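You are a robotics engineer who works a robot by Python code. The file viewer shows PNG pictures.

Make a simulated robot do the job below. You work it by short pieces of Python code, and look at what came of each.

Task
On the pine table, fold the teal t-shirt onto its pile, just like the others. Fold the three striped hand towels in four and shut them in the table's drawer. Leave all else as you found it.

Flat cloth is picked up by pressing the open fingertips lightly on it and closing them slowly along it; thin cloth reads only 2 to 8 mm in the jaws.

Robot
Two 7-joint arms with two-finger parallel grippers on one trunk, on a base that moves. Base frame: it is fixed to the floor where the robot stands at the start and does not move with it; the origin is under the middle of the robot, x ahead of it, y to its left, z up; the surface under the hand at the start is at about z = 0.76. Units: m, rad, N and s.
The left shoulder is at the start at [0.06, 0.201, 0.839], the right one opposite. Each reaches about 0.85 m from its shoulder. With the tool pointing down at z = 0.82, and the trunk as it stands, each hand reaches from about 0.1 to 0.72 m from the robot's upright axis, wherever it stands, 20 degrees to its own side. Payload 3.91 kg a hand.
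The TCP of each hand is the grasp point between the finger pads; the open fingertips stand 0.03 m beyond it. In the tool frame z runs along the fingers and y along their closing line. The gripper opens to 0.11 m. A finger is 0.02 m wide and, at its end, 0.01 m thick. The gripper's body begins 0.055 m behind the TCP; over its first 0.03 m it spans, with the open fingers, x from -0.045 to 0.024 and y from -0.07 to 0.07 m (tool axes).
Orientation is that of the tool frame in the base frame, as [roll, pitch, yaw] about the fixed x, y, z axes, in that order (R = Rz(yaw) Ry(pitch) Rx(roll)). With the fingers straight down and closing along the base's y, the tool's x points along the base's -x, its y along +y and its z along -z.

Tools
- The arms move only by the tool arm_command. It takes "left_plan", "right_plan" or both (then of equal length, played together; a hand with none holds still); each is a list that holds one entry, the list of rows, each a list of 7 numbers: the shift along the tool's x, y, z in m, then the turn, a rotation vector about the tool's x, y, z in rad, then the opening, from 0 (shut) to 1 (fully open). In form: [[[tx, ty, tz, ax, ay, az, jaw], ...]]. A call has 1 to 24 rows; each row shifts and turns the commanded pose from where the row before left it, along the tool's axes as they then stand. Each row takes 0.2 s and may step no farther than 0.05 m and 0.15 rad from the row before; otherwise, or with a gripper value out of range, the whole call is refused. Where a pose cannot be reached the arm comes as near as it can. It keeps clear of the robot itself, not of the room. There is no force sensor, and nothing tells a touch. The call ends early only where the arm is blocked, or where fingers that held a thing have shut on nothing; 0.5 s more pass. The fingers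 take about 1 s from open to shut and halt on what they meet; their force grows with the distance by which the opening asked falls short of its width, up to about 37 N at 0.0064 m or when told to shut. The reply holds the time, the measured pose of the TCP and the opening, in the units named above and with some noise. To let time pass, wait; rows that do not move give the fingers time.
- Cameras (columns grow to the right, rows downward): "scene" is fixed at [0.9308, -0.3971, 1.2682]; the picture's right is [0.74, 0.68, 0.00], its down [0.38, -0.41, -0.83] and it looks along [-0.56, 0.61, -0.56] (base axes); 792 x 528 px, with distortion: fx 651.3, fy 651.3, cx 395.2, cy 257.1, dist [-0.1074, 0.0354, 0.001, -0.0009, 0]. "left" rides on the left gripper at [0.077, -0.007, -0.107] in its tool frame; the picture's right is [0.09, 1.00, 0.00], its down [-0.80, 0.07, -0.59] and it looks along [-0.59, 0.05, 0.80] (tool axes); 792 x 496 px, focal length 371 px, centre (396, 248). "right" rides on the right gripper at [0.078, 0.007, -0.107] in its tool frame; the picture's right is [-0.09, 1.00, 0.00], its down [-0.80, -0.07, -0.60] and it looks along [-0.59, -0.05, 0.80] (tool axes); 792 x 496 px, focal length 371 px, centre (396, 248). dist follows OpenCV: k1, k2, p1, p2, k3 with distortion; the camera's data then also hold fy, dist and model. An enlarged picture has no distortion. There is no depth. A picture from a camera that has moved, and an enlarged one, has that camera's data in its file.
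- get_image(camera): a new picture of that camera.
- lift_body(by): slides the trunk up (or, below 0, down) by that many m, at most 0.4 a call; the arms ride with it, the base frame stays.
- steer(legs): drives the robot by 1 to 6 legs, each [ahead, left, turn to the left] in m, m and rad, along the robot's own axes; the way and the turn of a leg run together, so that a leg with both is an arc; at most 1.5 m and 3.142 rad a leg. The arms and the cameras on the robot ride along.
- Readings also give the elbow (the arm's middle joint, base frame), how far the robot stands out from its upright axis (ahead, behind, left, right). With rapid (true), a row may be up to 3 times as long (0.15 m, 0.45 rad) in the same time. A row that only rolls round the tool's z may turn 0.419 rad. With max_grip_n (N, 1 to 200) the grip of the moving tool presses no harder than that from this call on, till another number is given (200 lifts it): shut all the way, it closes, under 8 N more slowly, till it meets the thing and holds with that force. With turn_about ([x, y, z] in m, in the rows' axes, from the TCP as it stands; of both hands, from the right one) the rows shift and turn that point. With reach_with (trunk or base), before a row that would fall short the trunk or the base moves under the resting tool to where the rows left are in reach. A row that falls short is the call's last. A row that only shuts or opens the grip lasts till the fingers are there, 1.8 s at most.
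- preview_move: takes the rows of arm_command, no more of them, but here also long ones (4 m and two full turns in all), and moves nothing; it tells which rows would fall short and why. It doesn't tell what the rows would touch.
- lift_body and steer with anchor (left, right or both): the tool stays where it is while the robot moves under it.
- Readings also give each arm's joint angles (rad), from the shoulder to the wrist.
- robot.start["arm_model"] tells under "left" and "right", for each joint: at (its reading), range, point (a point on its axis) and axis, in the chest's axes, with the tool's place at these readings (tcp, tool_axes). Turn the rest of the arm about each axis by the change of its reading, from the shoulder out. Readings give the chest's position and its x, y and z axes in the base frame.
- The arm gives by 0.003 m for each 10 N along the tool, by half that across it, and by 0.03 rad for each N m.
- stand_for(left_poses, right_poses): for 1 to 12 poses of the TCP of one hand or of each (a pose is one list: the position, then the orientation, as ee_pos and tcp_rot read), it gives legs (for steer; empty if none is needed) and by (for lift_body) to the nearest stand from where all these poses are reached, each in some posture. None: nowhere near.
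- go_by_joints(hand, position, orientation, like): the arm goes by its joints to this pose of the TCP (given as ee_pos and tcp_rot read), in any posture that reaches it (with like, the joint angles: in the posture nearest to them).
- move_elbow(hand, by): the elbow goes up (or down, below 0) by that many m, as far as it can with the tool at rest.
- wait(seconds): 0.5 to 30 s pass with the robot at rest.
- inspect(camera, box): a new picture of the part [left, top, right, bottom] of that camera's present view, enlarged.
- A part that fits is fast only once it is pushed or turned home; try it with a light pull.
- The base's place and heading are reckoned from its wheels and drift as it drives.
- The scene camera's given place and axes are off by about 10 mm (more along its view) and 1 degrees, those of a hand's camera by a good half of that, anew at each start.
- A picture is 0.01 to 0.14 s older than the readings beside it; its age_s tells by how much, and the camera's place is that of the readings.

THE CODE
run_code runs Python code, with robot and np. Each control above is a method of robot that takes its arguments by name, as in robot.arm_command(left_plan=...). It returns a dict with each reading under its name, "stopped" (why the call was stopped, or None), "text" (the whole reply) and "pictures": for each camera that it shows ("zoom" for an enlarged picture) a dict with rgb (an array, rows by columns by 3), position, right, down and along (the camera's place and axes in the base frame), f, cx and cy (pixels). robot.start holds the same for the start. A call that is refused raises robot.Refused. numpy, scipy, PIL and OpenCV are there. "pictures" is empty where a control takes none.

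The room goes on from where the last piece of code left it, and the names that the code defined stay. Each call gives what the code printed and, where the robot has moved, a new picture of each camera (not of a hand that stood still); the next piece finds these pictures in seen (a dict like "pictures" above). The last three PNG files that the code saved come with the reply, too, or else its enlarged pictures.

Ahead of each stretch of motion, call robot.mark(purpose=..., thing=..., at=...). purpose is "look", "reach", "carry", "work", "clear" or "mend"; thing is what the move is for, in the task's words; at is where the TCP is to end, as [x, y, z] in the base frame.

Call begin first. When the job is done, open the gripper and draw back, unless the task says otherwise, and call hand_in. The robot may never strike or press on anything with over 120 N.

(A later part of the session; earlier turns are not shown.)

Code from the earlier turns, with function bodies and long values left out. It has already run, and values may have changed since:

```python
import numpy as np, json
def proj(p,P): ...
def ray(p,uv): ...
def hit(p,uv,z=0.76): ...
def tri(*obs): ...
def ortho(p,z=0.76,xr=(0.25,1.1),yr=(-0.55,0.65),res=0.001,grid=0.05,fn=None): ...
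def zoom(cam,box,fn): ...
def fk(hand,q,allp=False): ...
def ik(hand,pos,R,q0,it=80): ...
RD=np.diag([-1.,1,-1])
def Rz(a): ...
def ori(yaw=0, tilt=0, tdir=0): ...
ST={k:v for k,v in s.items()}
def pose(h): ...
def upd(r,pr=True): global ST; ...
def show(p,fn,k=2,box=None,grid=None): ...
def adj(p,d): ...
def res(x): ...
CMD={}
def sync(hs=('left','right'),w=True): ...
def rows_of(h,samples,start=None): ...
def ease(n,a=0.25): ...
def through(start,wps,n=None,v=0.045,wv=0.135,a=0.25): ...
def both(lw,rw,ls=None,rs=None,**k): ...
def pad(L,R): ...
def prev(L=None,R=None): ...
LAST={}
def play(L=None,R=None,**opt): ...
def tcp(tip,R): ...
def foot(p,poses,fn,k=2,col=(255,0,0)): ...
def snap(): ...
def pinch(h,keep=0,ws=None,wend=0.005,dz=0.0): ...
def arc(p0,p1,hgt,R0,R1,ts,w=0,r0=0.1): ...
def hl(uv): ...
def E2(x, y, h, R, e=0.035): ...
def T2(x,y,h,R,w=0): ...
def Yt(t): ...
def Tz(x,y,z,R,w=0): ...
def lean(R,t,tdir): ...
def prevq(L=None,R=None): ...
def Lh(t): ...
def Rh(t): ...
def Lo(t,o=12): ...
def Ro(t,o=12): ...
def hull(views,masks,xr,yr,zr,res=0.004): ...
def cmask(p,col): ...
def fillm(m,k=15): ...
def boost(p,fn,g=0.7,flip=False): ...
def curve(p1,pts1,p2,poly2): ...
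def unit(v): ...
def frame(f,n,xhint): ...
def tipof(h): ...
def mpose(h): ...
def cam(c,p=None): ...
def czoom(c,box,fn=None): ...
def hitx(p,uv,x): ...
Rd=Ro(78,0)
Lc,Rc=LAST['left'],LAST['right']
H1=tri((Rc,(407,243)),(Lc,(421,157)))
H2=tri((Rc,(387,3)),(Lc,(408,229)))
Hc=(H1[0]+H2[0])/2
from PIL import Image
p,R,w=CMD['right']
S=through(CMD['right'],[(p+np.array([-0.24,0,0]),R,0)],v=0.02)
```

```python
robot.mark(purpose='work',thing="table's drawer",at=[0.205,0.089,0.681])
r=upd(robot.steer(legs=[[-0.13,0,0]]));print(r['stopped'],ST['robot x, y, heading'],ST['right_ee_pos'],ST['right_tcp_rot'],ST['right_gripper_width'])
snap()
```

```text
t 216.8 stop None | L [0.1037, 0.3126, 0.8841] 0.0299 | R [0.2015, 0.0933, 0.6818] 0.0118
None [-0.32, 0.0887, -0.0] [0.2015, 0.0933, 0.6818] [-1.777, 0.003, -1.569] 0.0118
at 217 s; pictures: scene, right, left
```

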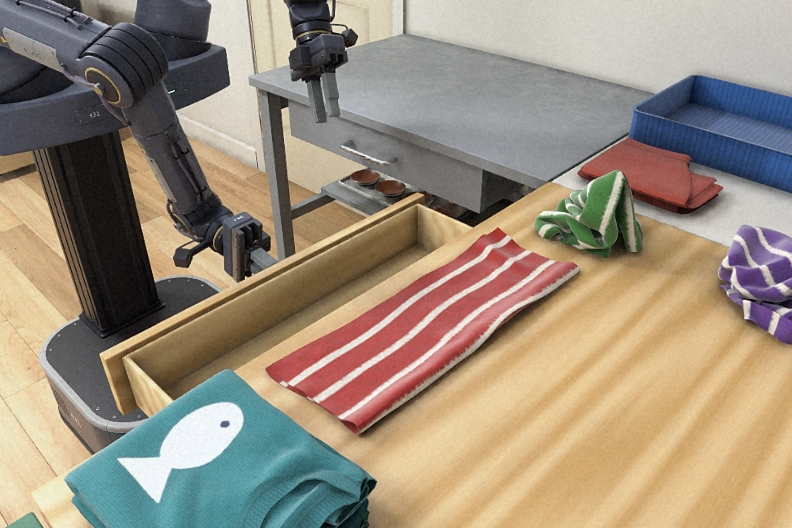

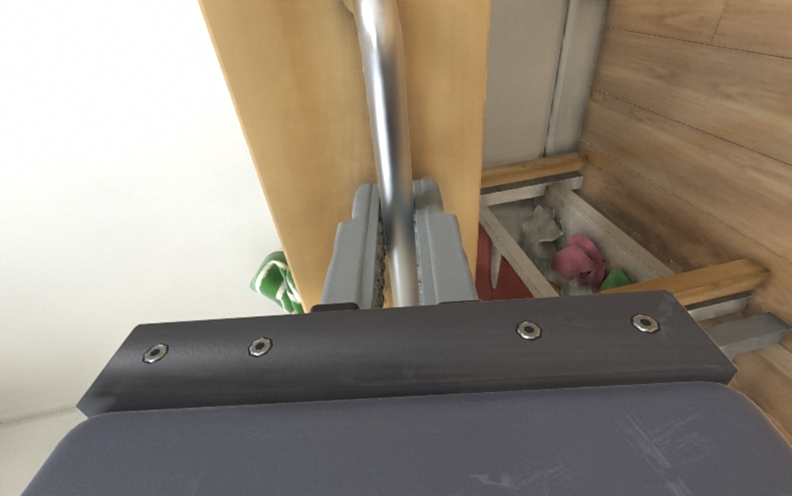

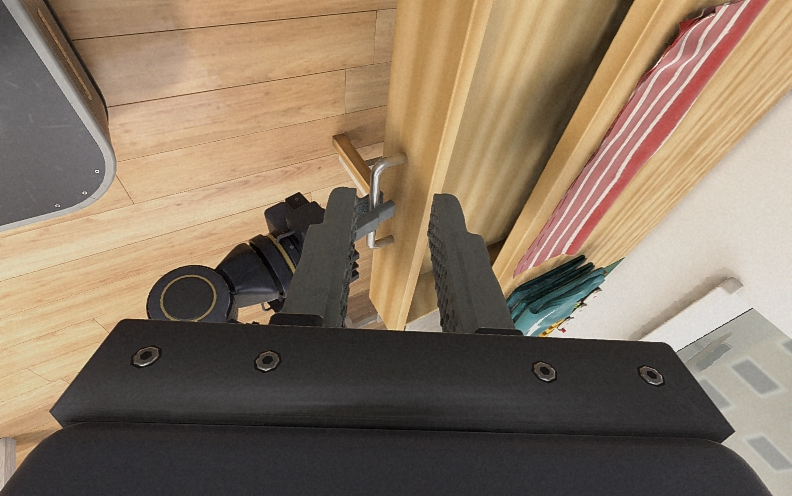

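```python
sync(['left'],w=False)
p,R,w=CMD['right'];CMD['right']=(p+np.array([-0.1264,0.0018,0]),R,0)
p,R,w=CMD['right']
S=through(CMD['right'],[(p+np.array([-0.085,0.001,0]),R,0)],v=0.016)
print(len(S),prevq(None,S))
robot.mark(purpose='work',thing="table's drawer",at=[0.116,0.092,0.681])
play(None,S)
```

```text
7 every row is in reach
t 218.5 stop None | L [0.1036, 0.3124, 0.8841] 0.0299 | R [0.1237, 0.0952, 0.6818] 0.0118
   right err mm [8.5 3.4 0.5] rot [ 0.2 -0.5  0.1]
at 218 s; pictures: scene, right
```

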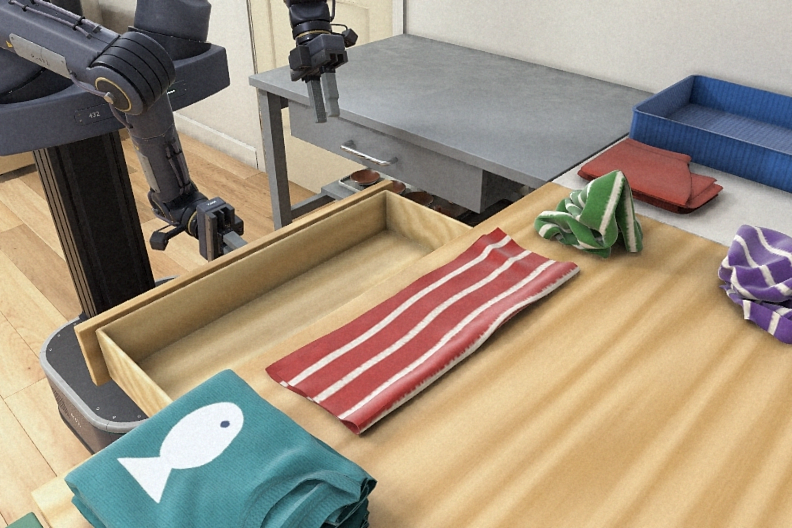

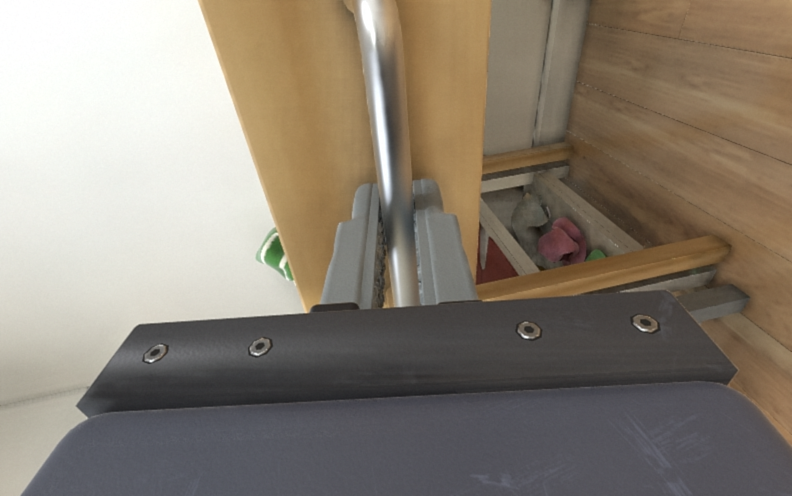

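```python
snap()
zA=czoom('scene',[330,160,490,267],'/tmp/a.png')
zB=czoom('scene',[60,300,220,427],'/tmp/b.png')
Image.fromarray(LAST['left']['rgb']).save('/tmp/c.png')
print(zA['rgb'].shape,zB['rgb'].shape)
```

```text
(524, 792, 3) (524, 792, 3)
at 218 s; pictures: a.png, b.png, c.png
```

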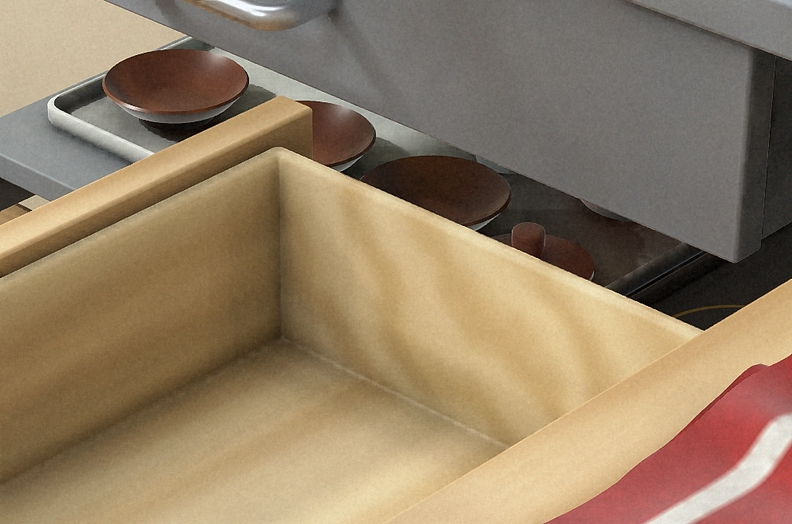

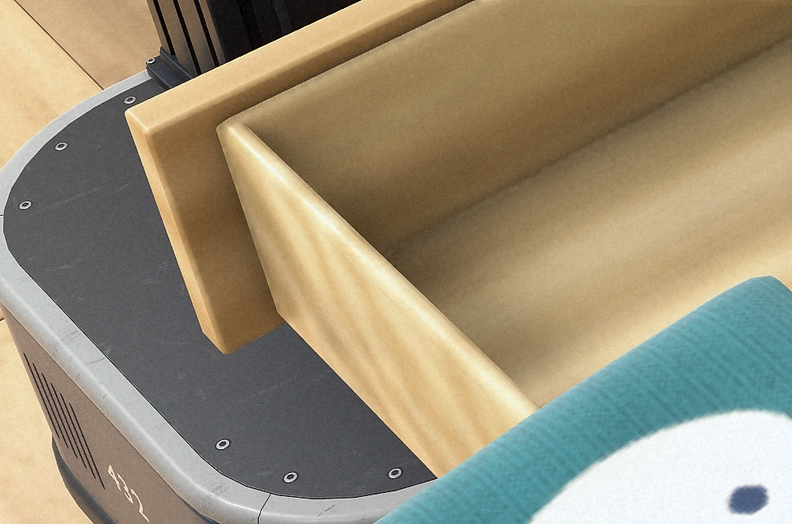

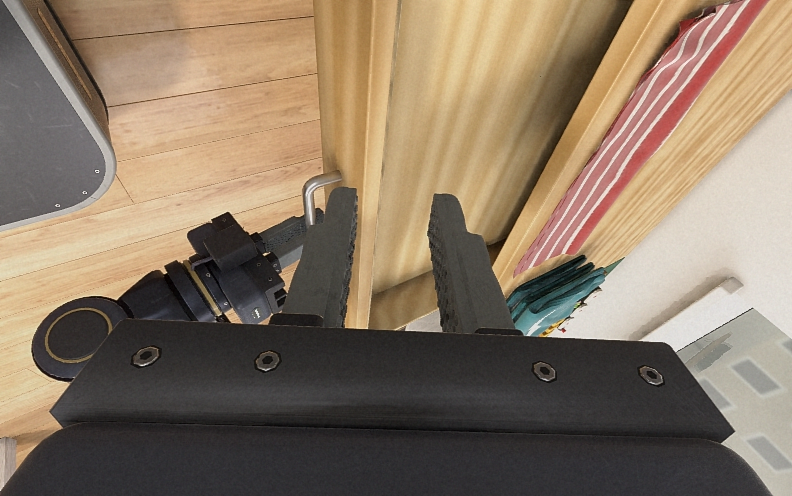

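```python
for nm,p,uv,x in [('far panel top outer',zA,(279,96),0.160),('far panel top inner',zA,(311,109),0.177),('far box top inner',zA,(279,151),0.186),('far floor',zA,(281,338),0.186),
  ('near panel top outer',zB,(125,113),0.160),('near panel top inner',zB,(146,135),0.177),('near panel bot inner',zB,(226,354),0.177),('near box top outer',zB,(216,127),0.177),('near box top inner',zB,(242,124),0.186),('near box bottom outer',zB,(277,313),0.177)]:
    print(nm,np.round(hitx(p,uv,x),4))
print('near floor line',np.round(hitx(zB,(600,143),0.186),4),np.round(hitx(zB,(390,255),0.186),4))
print('side far top', np.round(hit(zA,(690,332),0.712),4),'floor',np.round(hit(zA,(505,447),0.64),4))
print('side near top', np.round(hit(zB,(537,408),0.712),4))
```

```text
far panel top outer [0.16   0.3896 0.7278]
far panel top inner [0.177  0.3894 0.728 ]
far box top inner [0.186  0.3625 0.7235]
far floor [0.186  0.3618 0.6427]
near panel top outer [ 0.16   -0.2118  0.7306]
near panel top inner [ 0.177  -0.2123  0.7311]
near panel bot inner [ 0.177  -0.212   0.6333]
near box top outer [ 0.177  -0.1914  0.7218]
near box top inner [ 0.186  -0.186   0.7248]
near box bottom outer [ 0.177  -0.1922  0.6387]
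near floor line [ 0.186  -0.0687  0.6446] [ 0.186  -0.1531  0.645 ]
side far top [0.3696 0.376  0.712 ] floor [0.2984 0.3639 0.64  ]
side near top [ 0.3596 -0.1824  0.712 ]
at 218 s; pictures: none, as the robot has not moved
```

```python
p,R,w=CMD['right'];pm,_=pose('right')
rel=[(pm+np.array([-0.001,-0.001,-0.0005]),R,0.03),(pm+np.array([-0.002,-0.001,0]),R,0.04)]
RP=ori(90,30,90)
wR=[(pm+np.array([-0.038,-0.002,0.010]),R,0.04),Tz(0.105,0.06,0.745,Ro(62,5),0.04),Tz(0.07,-0.08,0.84,Ro(30,18),0.04),Tz(0.0,-0.30,0.89,RP,0.04)]
SR=through(rel[-1],wR)
SL=through(CMD['left'],[Tz(0.225,0.105,0.88,RD,0.048)],n=len(SR)-2)
SL=[CMD['left']]*4+SL;SR=rel+SR
print(len(SL),len(SR));print(prevq(SL,SR))
im=ortho(LAST['scene'],0.76,(0.38,0.68),(-0.18,0.40),0.0006,0.05,'/tmp/o.png')
```

```text
17 17
right hand would fall short: row 6, 7, 8, 9, 10, 11, 12, 13, 14, 15, 16, 17 (row 6: the arm would meet the robot's body; short by 0.019 m and 0.07 rad; another posture of the arm reaches the last pose; with reach_with the robot looks for a place from which the rows are in reach)
at 218 s; pictures: scene, o.png
```

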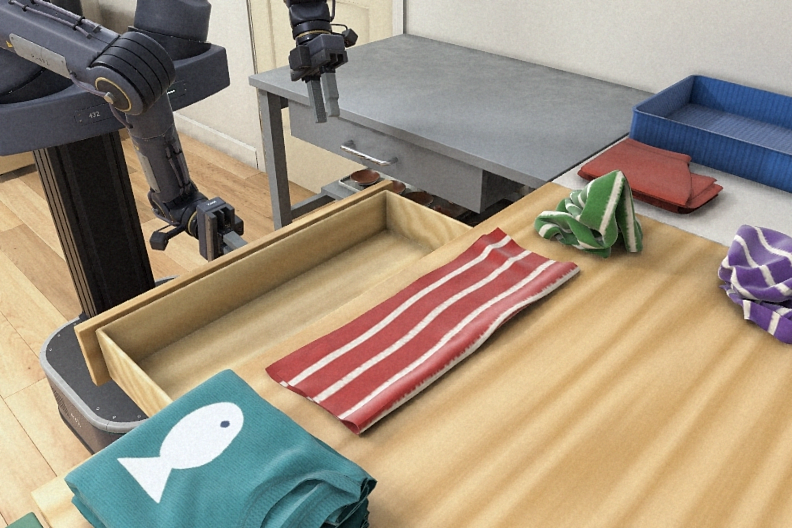

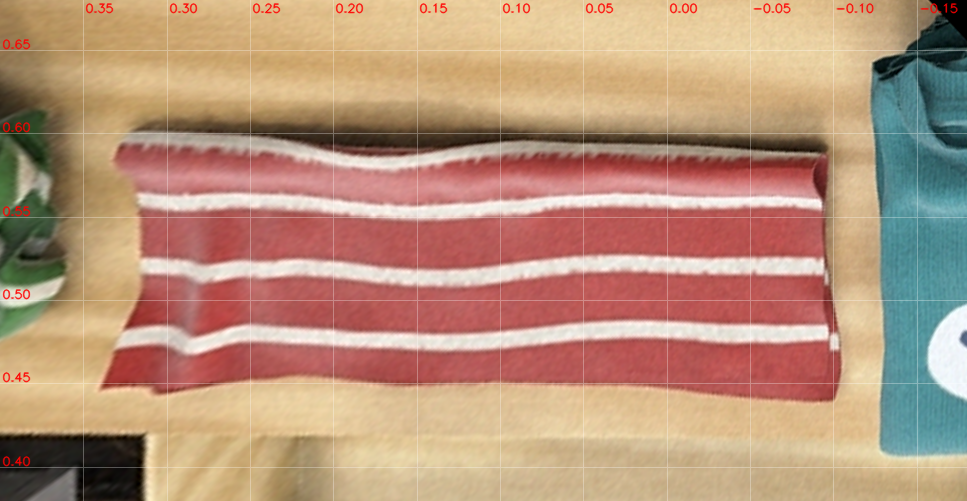

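```python
def tryR(wR):
    S=rel+through(rel[-1],wR);print(len(S),prevq(None,S)[:260]);return S
w0=(pm+np.array([-0.036,-0.002,0.008]),R,0.04)
print(w0[0]+0.03*R[:,2])
tryR([w0])
S1=tryR([w0,Tz(0.125,0.05,0.735,Ro(62,0),0.04),Tz(0.125,-0.06,0.81,Ro(35,12),0.04),Tz(0.0,-0.30,0.89,RP,0.04)])
S2=tryR([w0,Tz(0.125,0.07,0.735,Ro(62,0),0.04),Tz(0.14,0.0,0.82,Ro(35,12),0.04),Tz(0.10,-0.18,0.87,Ro(15,25),0.04),Tz(0.0,-0.30,0.89,RP,0.04)])
```

```text
[0.117  0.0932 0.6836]
3 every row is in reach
17 every row is in reach
20 every row is in reach
at 218 s; pictures: scene
```

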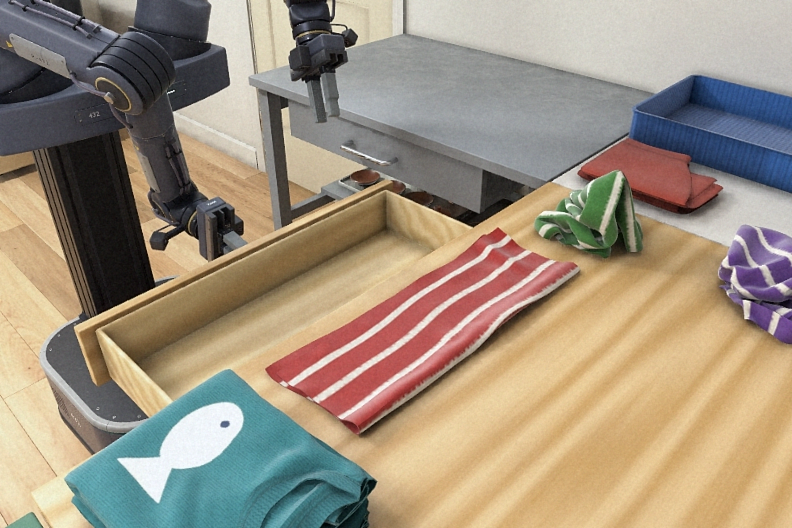

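```python
rel2=rel+[(pm+np.array([-0.020,-0.002,0.004]),R,0.04),(pm+np.array([-0.036,-0.002,0.008]),R,0.04)]
SR=rel2+through(rel2[-1],[Tz(0.122,0.05,0.735,Ro(62,0),0.04),Tz(0.125,-0.06,0.81,Ro(35,12),0.04),Tz(0.0,-0.30,0.89,RP,0.04)])
for s in SR[:9]: print(np.round(s[0]+s[1]@np.array([0,s[2]/2,0.03]),3))
SL=[CMD['left']]*5+through(CMD['left'],[Tz(0.225,0.107,0.88,RD,0.048)],n=len(SR)-5)
t=prevq(SL,SR);print(len(SR),t)
if 'every row' in t:
    robot.mark(purpose='clear',thing="table's drawer",at=list(SR[-1][0]))
    play(SL,SR)
```

```text
[0.149 0.094 0.66 ]
[0.147 0.094 0.656]
[0.129 0.093 0.66 ]
[0.113 0.093 0.664]
[0.113 0.087 0.674]
[0.113 0.074 0.691]
[0.113 0.055 0.712]
[0.113 0.032 0.734]
[0.113 0.007 0.756]
19 every row is in reach
t 223.5 stop None | L [0.2252, 0.1059, 0.9103] 0.0479 | R [0.0009, -0.3136, 0.9133] 0.0397
   left err mm [ 0.2 -1.1  0.3] rot [ 0.3 -0.  -0.1]
   right err mm [ 0.9  1.4 -2.7] rot [ 0.1 -0.2 -0. ]
at 224 s; pictures: scene, right, left
```

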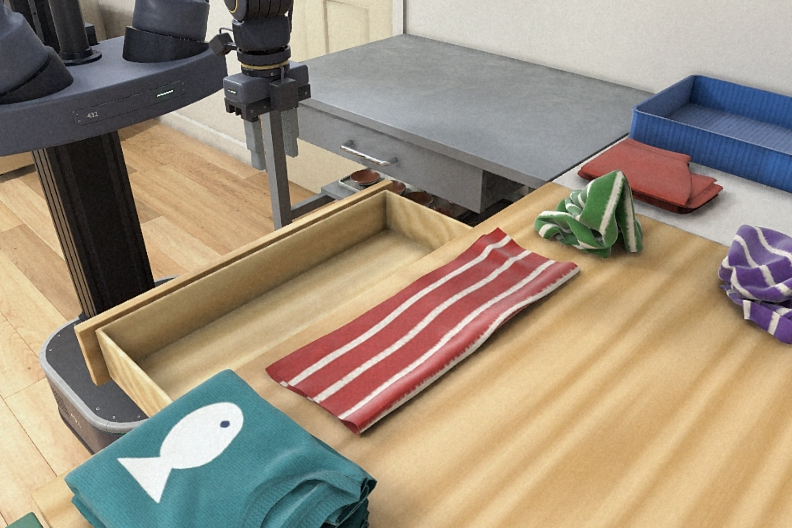

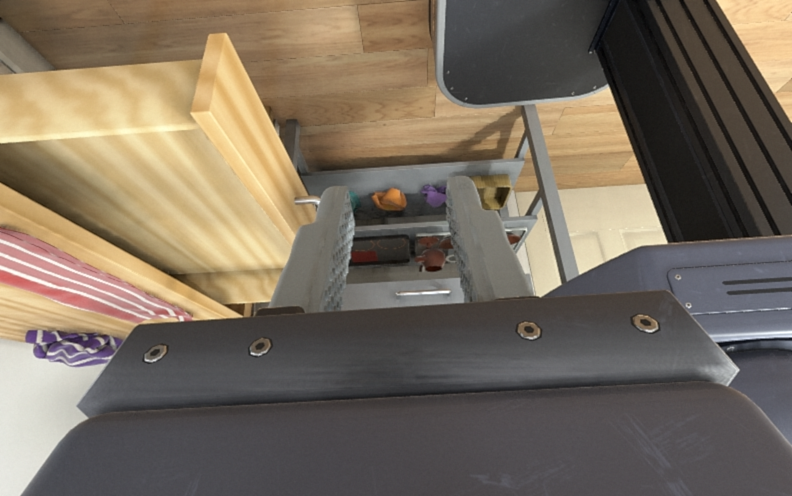

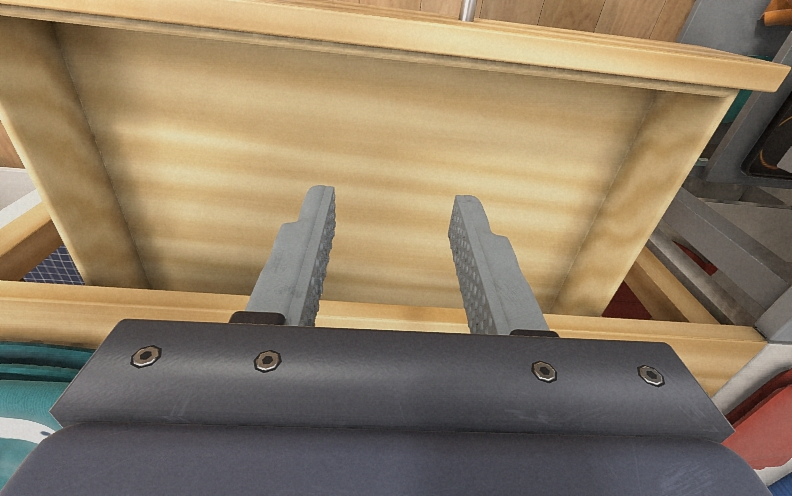

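```python
snap();Ld=LAST['left'];Sd=LAST['scene']
print(tri((Ld,(657,89)),(zA,(281,338))),tri((Ld,(738,94)),(zA,(279,151))),tri((Ld,(790,66)),(zA,(279,96))))
for z in (0.635,0.64,0.645,0.65):
    print(z,np.round(hit(Ld,(657,89),z),4),np.round(hit(Ld,(57,22),z),4),np.round(hit(Ld,(553,315),z),4),np.round(hit(Ld,(150,290),z),4))
foot(Sd,[mpose('left')],'/tmp/f.png',k=3)
im=np.array(Image.open('/tmp/f.png'));Image.fromarray(im[300:600,650:1000]).resize((1050,900)).save('/tmp/f.png')
```

```text
(array([0.2076, 0.343 , 0.662 ]), [0.0031, 0.0031]) (array([0.1945, 0.3562, 0.731 ]), [0.0026, 0.0026]) (array([0.1735, 0.3766, 0.7379]), [0.001, 0.001])
0.635 [0.2135 0.3658 0.635 ] [ 0.2025 -0.1826  0.635 ] [0.5278 0.3689 0.635 ] [ 0.5152 -0.1975  0.635 ]
0.64 [0.2127 0.3623 0.64  ] [ 0.2018 -0.1789  0.64  ] [0.5228 0.3653 0.64  ] [ 0.5103 -0.1936  0.64  ]
0.645 [0.2118 0.3588 0.645 ] [ 0.201  -0.1752  0.645 ] [0.5177 0.3618 0.645 ] [ 0.5055 -0.1897  0.645 ]
0.65 [0.2109 0.3552 0.65  ] [ 0.2003 -0.1715  0.65  ] [0.5127 0.3582 0.65  ] [ 0.5006 -0.1858  0.65  ]
at 224 s; pictures: f.png
```

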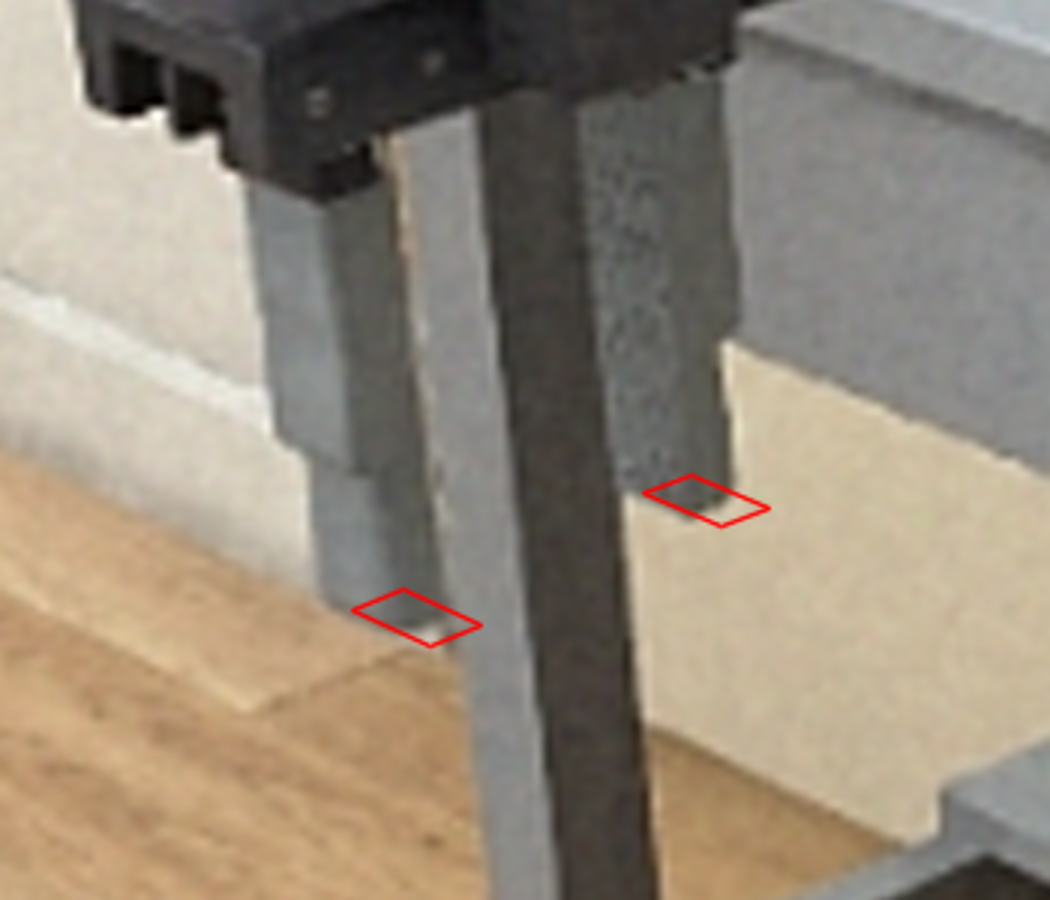

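```python
robot.mark(purpose='reach',thing='red striped hand towel',at=[0.49,0.107,0.91])
r=upd(robot.steer(legs=[[0.265,0,0]]));sync(w=False);print(ST['robot x, y, heading'],ST['chest position'])
snap()
foot(LAST['scene'],[mpose('left')],'/tmp/f.png',k=3)
u=proj(LAST['scene'],[tipof('left')])[0]*3;u=u.astype(int)
im=np.array(Image.open('/tmp/f.png'));Image.fromarray(im[u[1]-150:u[1]+150,u[0]-175:u[0]+175]).resize((1050,900)).save('/tmp/f.png')
ortho(LAST['left'],0.76,(0.38,0.68),(-0.18,0.40),0.0006,0.05,'/tmp/o.png');
```

```text
t 225.8 stop None | L [0.491, 0.1048, 0.9101] 0.0479 | R [0.2659, -0.3148, 0.9136] 0.0397
[-0.0494, 0.0826, 0.002] [-0.0514, 0.0857, 1.098]
at 226 s; pictures: scene, right, left, f.png, o.png
```

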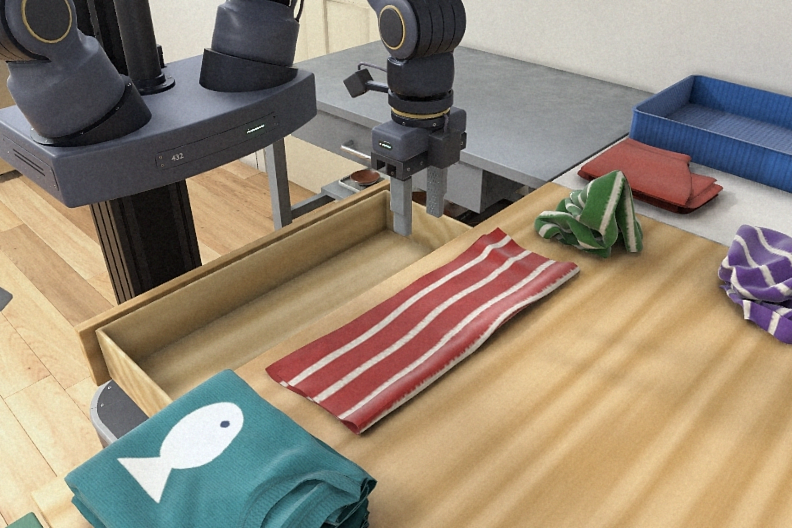

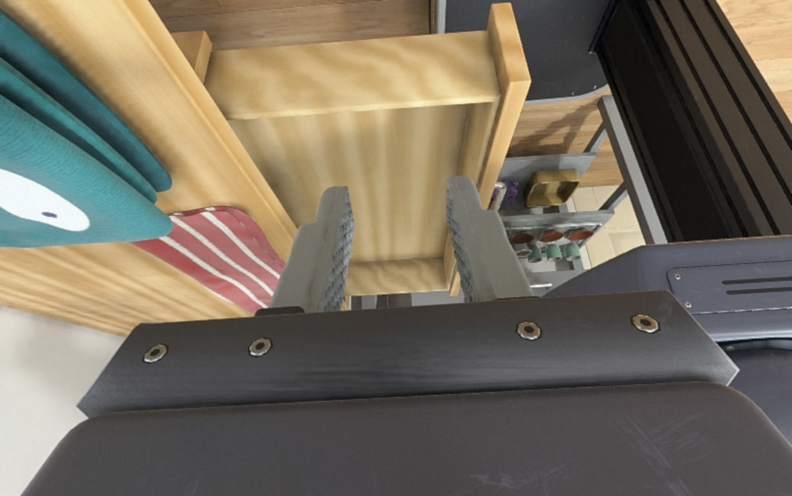

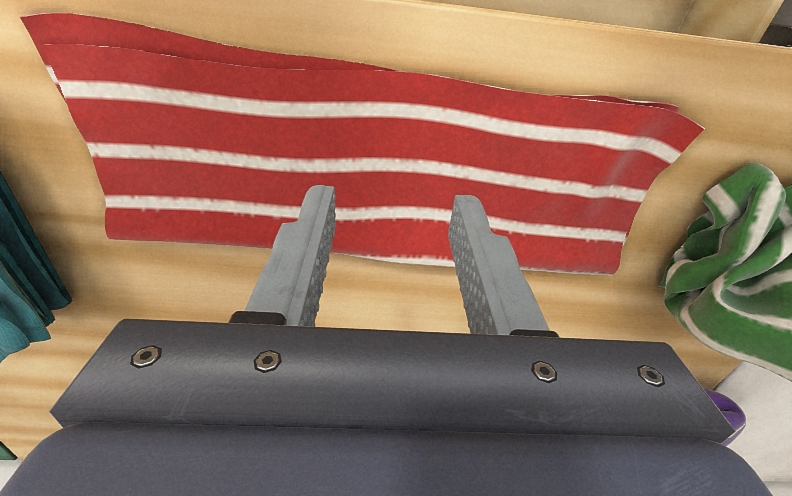

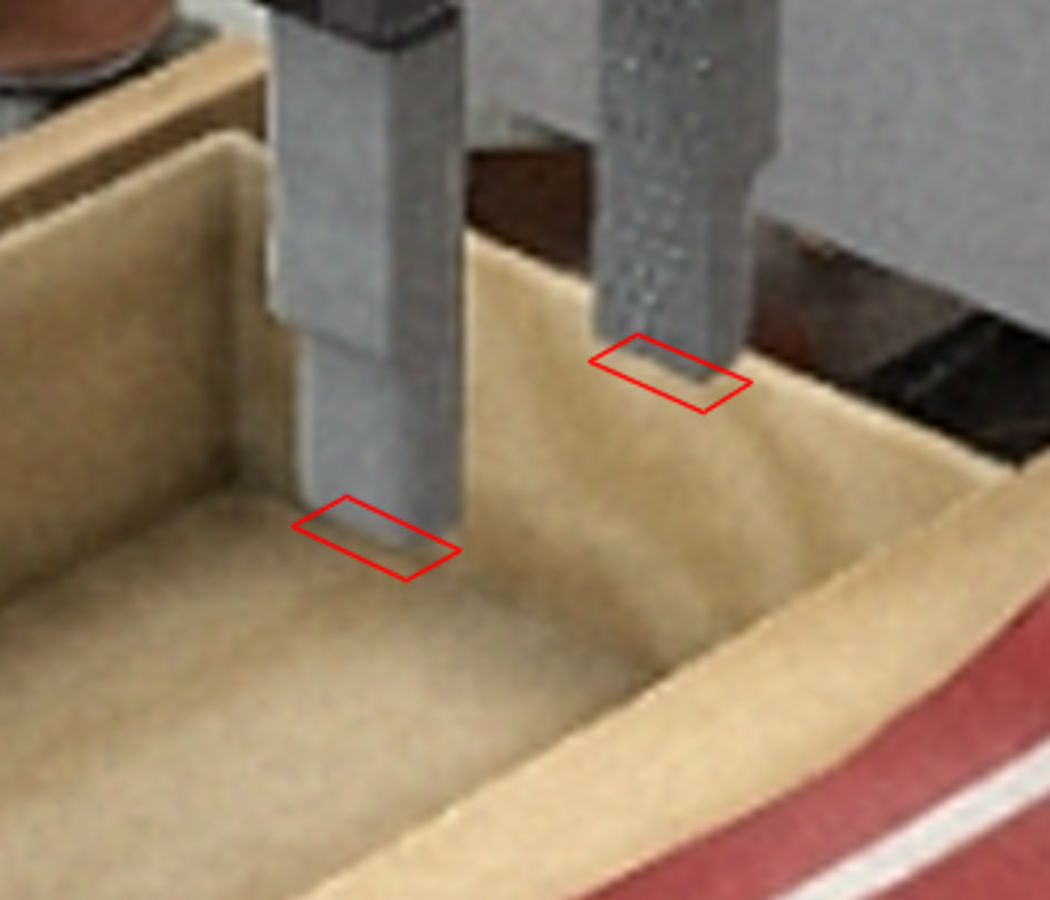

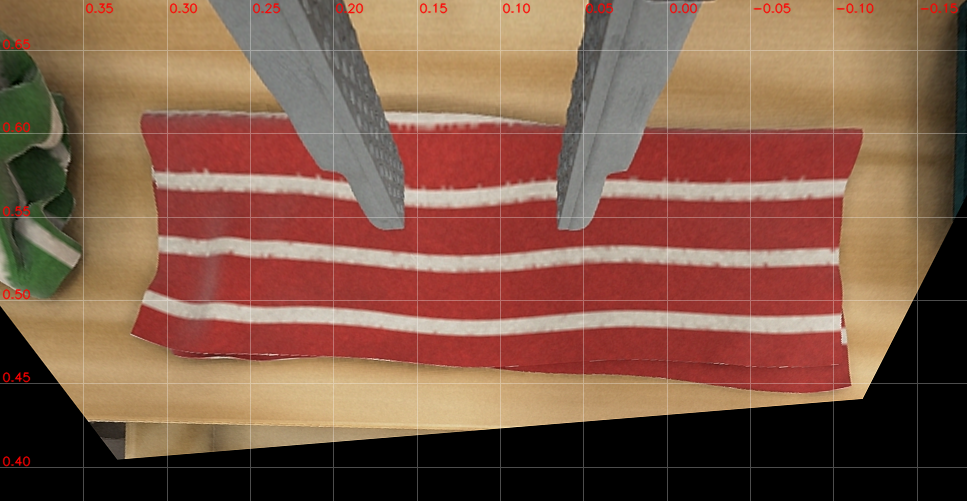

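```python
Rp=ori(-1.2,0,0)
S=through(CMD['left'],[Tz(0.524,0.103,0.80,Rp,0.05),Tz(0.529,0.1025,0.772,Rp,0.05)],v=0.04)+[Tz(0.529,0.1025,0.764,Rp,0.05),Tz(0.529,0.1025,0.760,Rp,0.05)]
print(prevq(S))
robot.mark(purpose='reach',thing='red striped hand towel',at=list(S[-1][0]))
play(S)
print(tipof('left'))
```

```text
every row is in reach
t 227.7 stop None | L [0.5299, 0.102, 0.7922] 0.047 | R [0.2654, -0.3147, 0.9137] 0.0397
   left err mm [ 0.9 -0.5  2.2] rot [ 0.  -0.   0.1]
[0.529  0.1025 0.76  ]
at 228 s; pictures: scene, left
```

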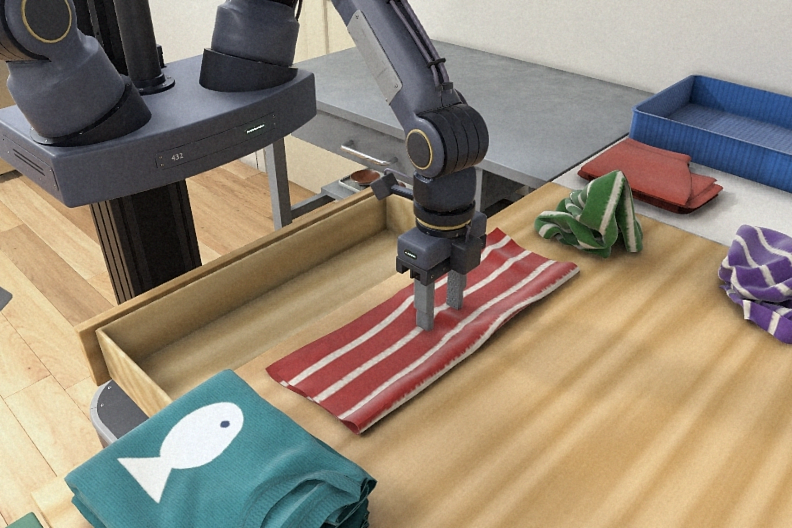

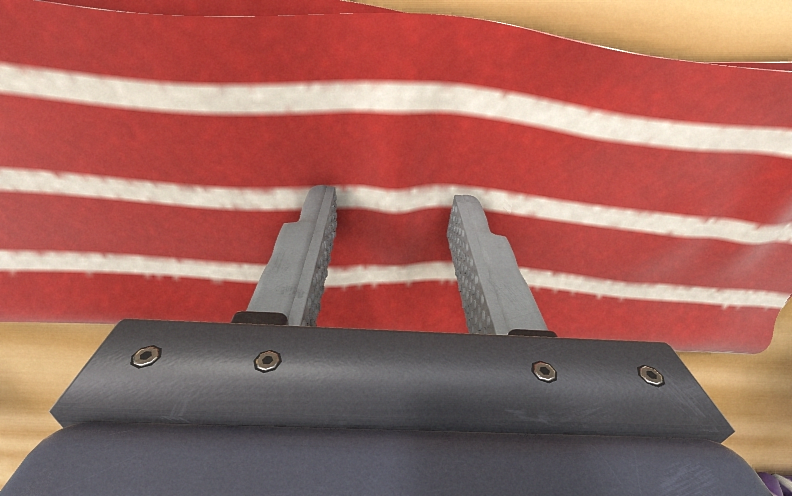

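```python
CMD['left']=(CMD['left'][0],CMD['left'][1],0.047)
robot.mark(purpose='work',thing='red striped hand towel',at=list(CMD['left'][0]))
play(pinch('left'))
z1=czoom('scene',[320,230,530,370],'/tmp/a.png')
```

```text
t 236.1 stop None | L [0.5298, 0.1025, 0.7922] 0.003 | R [0.2653, -0.3147, 0.9138] 0.0397
   left err mm [0.8 0.  2.2] rot [-0.2 -0.3  0.1]
at 236 s; pictures: scene, left, a.png
```

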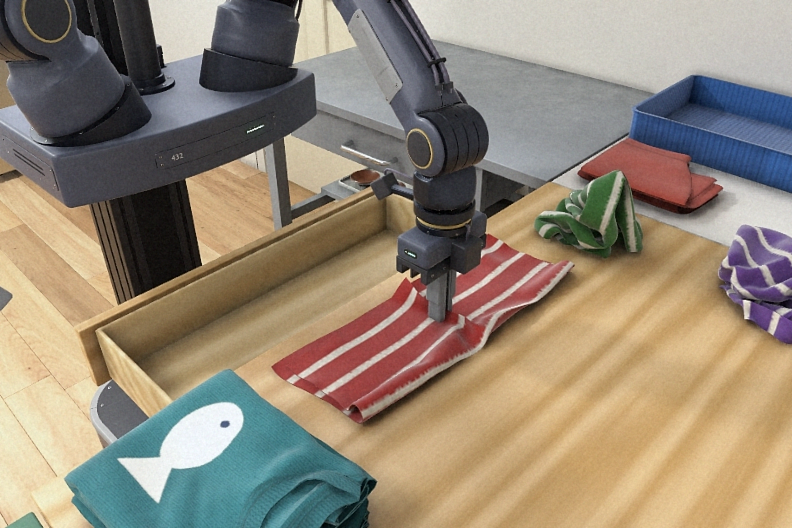

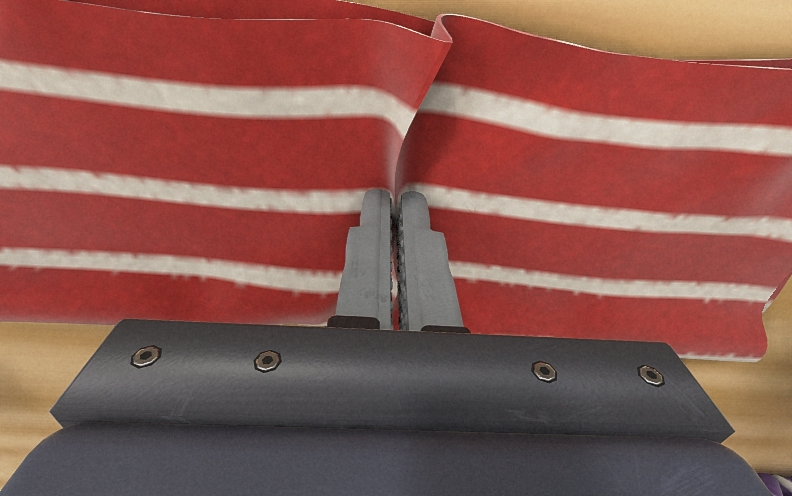

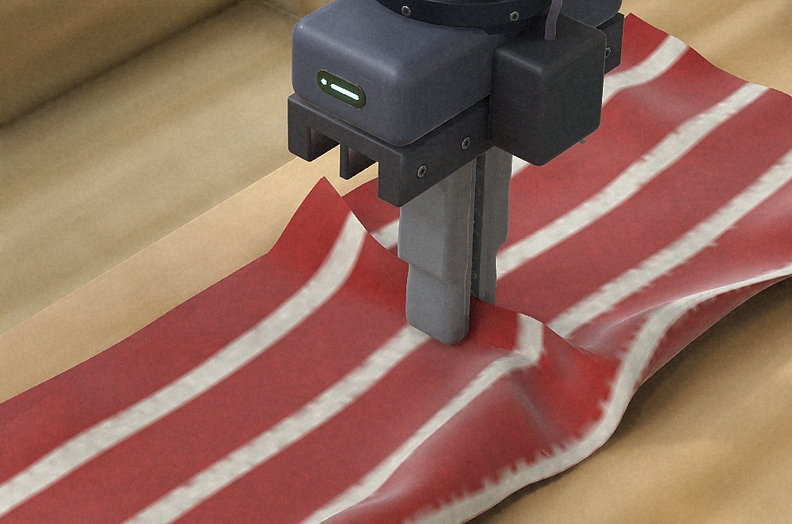

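```python
p,R,w=CMD['left']
robot.mark(purpose='mend',thing='red striped hand towel',at=list(p))
S=[(p,R,0.02),(p,R,0.036),(p,R,0.05),(p+np.array([0,0,0.010]),R,0.05),(p+np.array([0.001,0,0.014]),R,0.10),(p+np.array([0.002,0,0.014]),R,0.10),(p+np.array([0.002,0,0.014]),R,0.10),(p+np.array([0.002,0,0.014]),R,0.10)]
play(S)
ortho(LAST['scene'],0.76,(0.38,0.68),(-0.18,0.40),0.0006,0.05,'/tmp/o.png');
```

```text
t 238.7 stop None | L [0.5311, 0.1021, 0.8042] 0.1002 | R [0.2654, -0.3147, 0.9139] 0.0397
   left err mm [ 0.1 -0.4  0.2] rot [ 0.  -0.1  0.2]
at 239 s; pictures: scene, left, o.png
```

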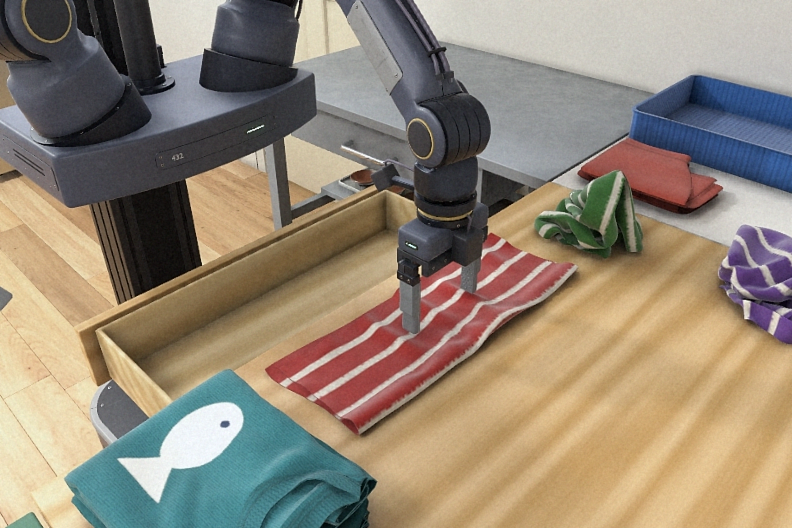

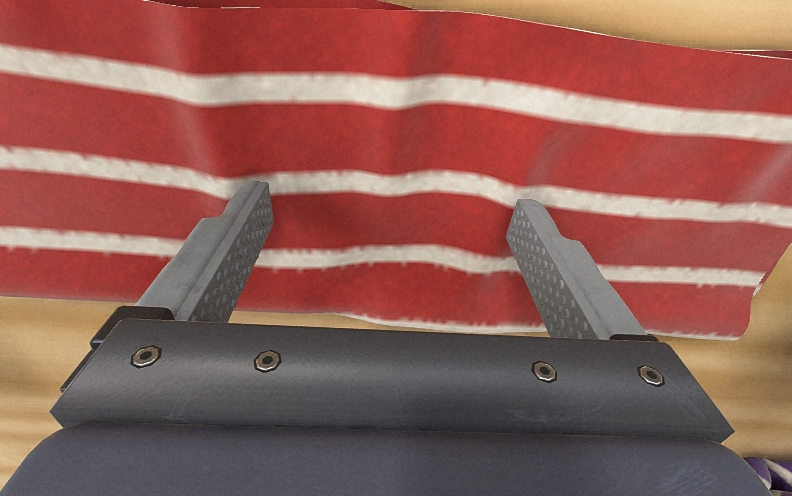

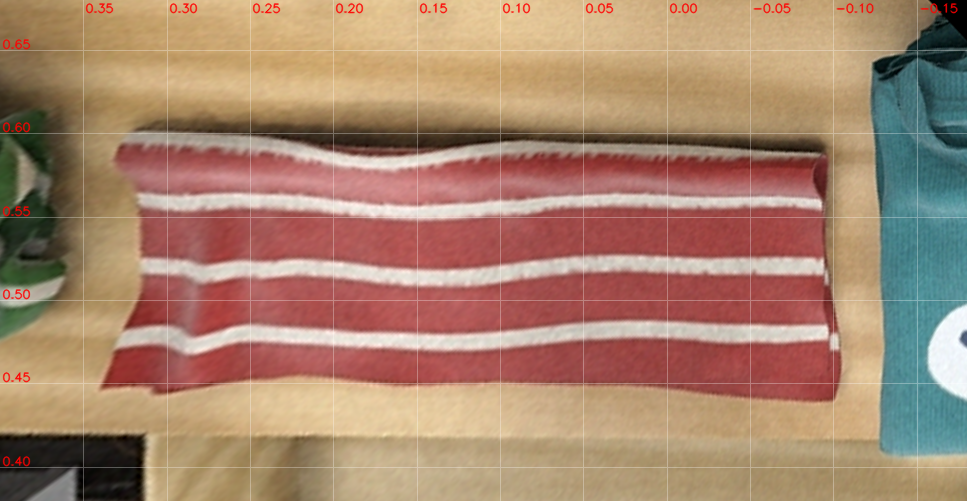

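```python
R=CMD['left'][1]
robot.mark(purpose='work',thing='red striped hand towel',at=[0.532,0.1025,0.787])
S=[Tz(0.532,0.1025,0.763,R,0.10),Tz(0.532,0.1025,0.757,R,0.10)]+[Tz(0.532,0.1025,0.757-0.0001*i,R,w) for i,w in enumerate([0.093,0.086,0.079,0.072,0.065,0.058])]
play(S);snap()
z1=czoom('scene',[320,230,530,370],'/tmp/a.png')
z2=czoom('right',[130,170,330,320],'/tmp/b.png')
```

```text
t 241.2 stop None | L [0.5332, 0.1019, 0.7921] 0.0554 | R [0.2652, -0.3147, 0.9139] 0.0397
   left err mm [ 1.2 -0.6  5.6] rot [-0.3 -0.3  0. ]
at 241 s; pictures: scene, left, a.png, b.png
```

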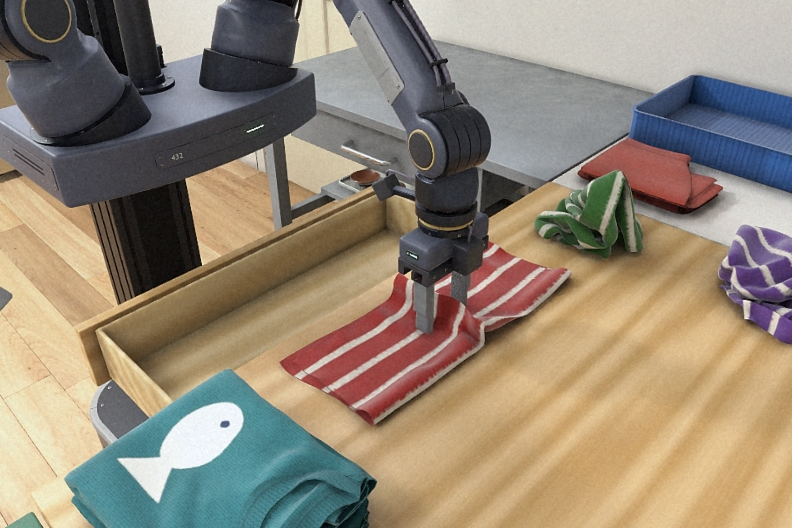

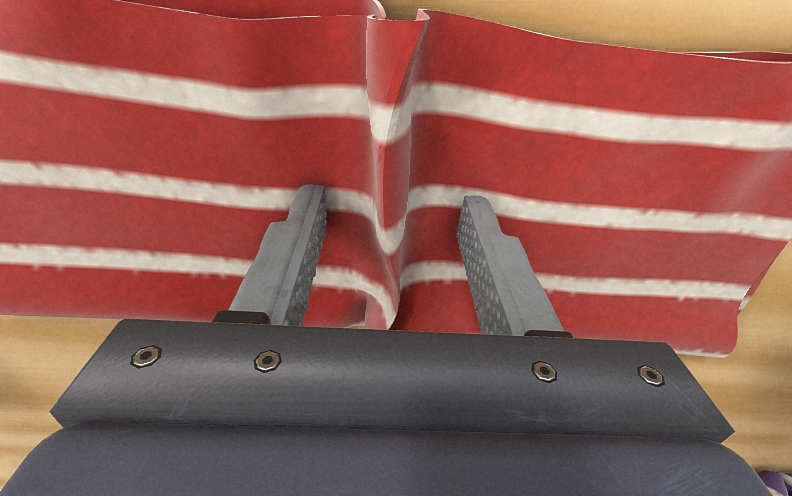

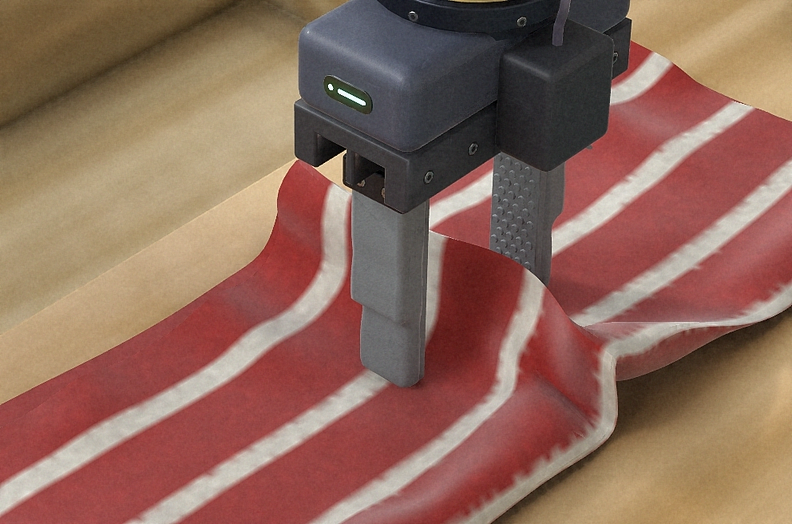

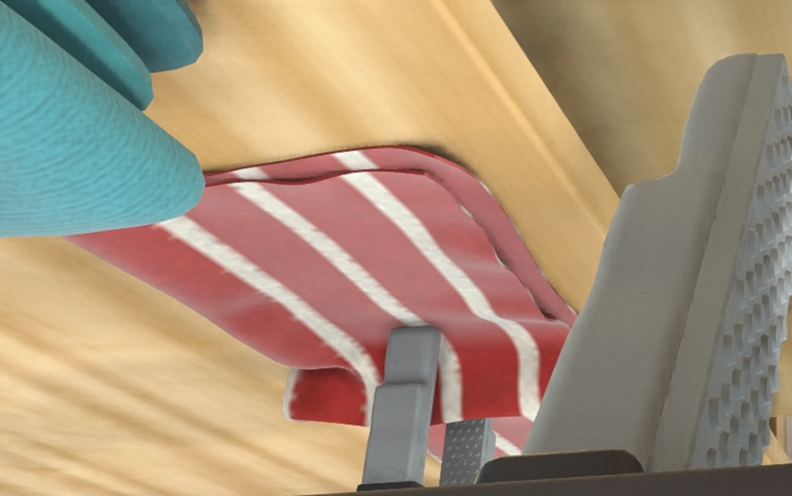

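```python
R=CMD['left'][1]
S=[Tz(0.532,0.1025,0.7565+0.0003*i,R,w) for i,w in enumerate([0.049,0.042,0.035,0.028,0.021,0.014])]+[Tz(0.532,0.1025,0.7595,R,0),Tz(0.532,0.1025,0.7596,R,0)]
play(S);snap()
z1=czoom('scene',[320,230,530,370],'/tmp/a.png')
```

```text
t 245.3 stop None | L [0.533, 0.1012, 0.7922] 0.0041 | R [0.2653, -0.3148, 0.9139] 0.0397
   left err mm [ 1.  -1.3  2.6] rot [-0.2 -0.5 -0.2]
at 245 s; pictures: scene, left, a.png
```

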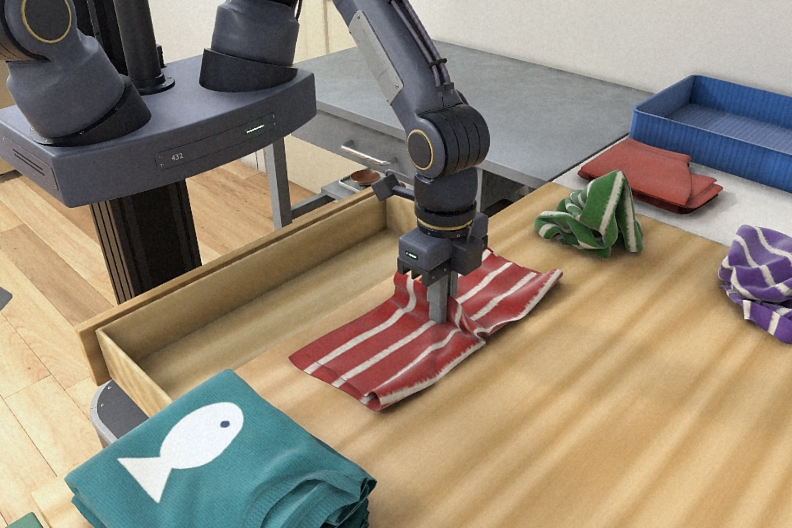

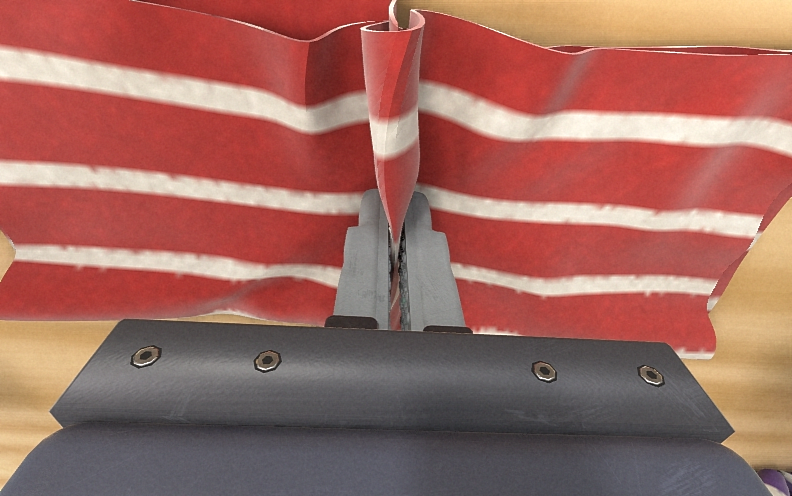

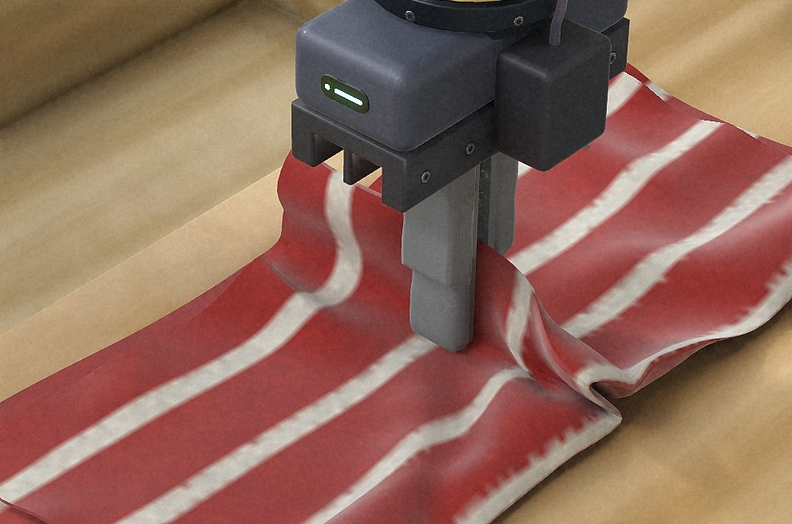

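```python
R=CMD['left'][1];Rl=ori(0,0,0)
S=through(CMD['left'],[Tz(0.53,0.1025,0.86,R),Tz(0.505,0.09,0.945,R),Tz(0.42,0.03,0.965,Rl),Tz(0.315,-0.07,0.94,Rl)],v=0.032)
print(len(S),prevq(S))
robot.mark(purpose='carry',thing='red striped hand towel',at=list(S[-1][0]))
play(S);snap()
z1=czoom('scene',[80,60,380,300],'/tmp/a.png');Image.fromarray(LAST['right']['rgb']).save('/tmp/b.png')
```

```text
16 every row is in reach
t 249.0 stop None | L [0.3152, -0.0701, 0.9704] 0.0038 | R [0.2655, -0.3147, 0.9138] 0.0397
   left err mm [ 0.2 -0.1  0.4] rot [ 0.1 -0.  -0.2]
at 250 s; pictures: scene, left, a.png, b.png
```

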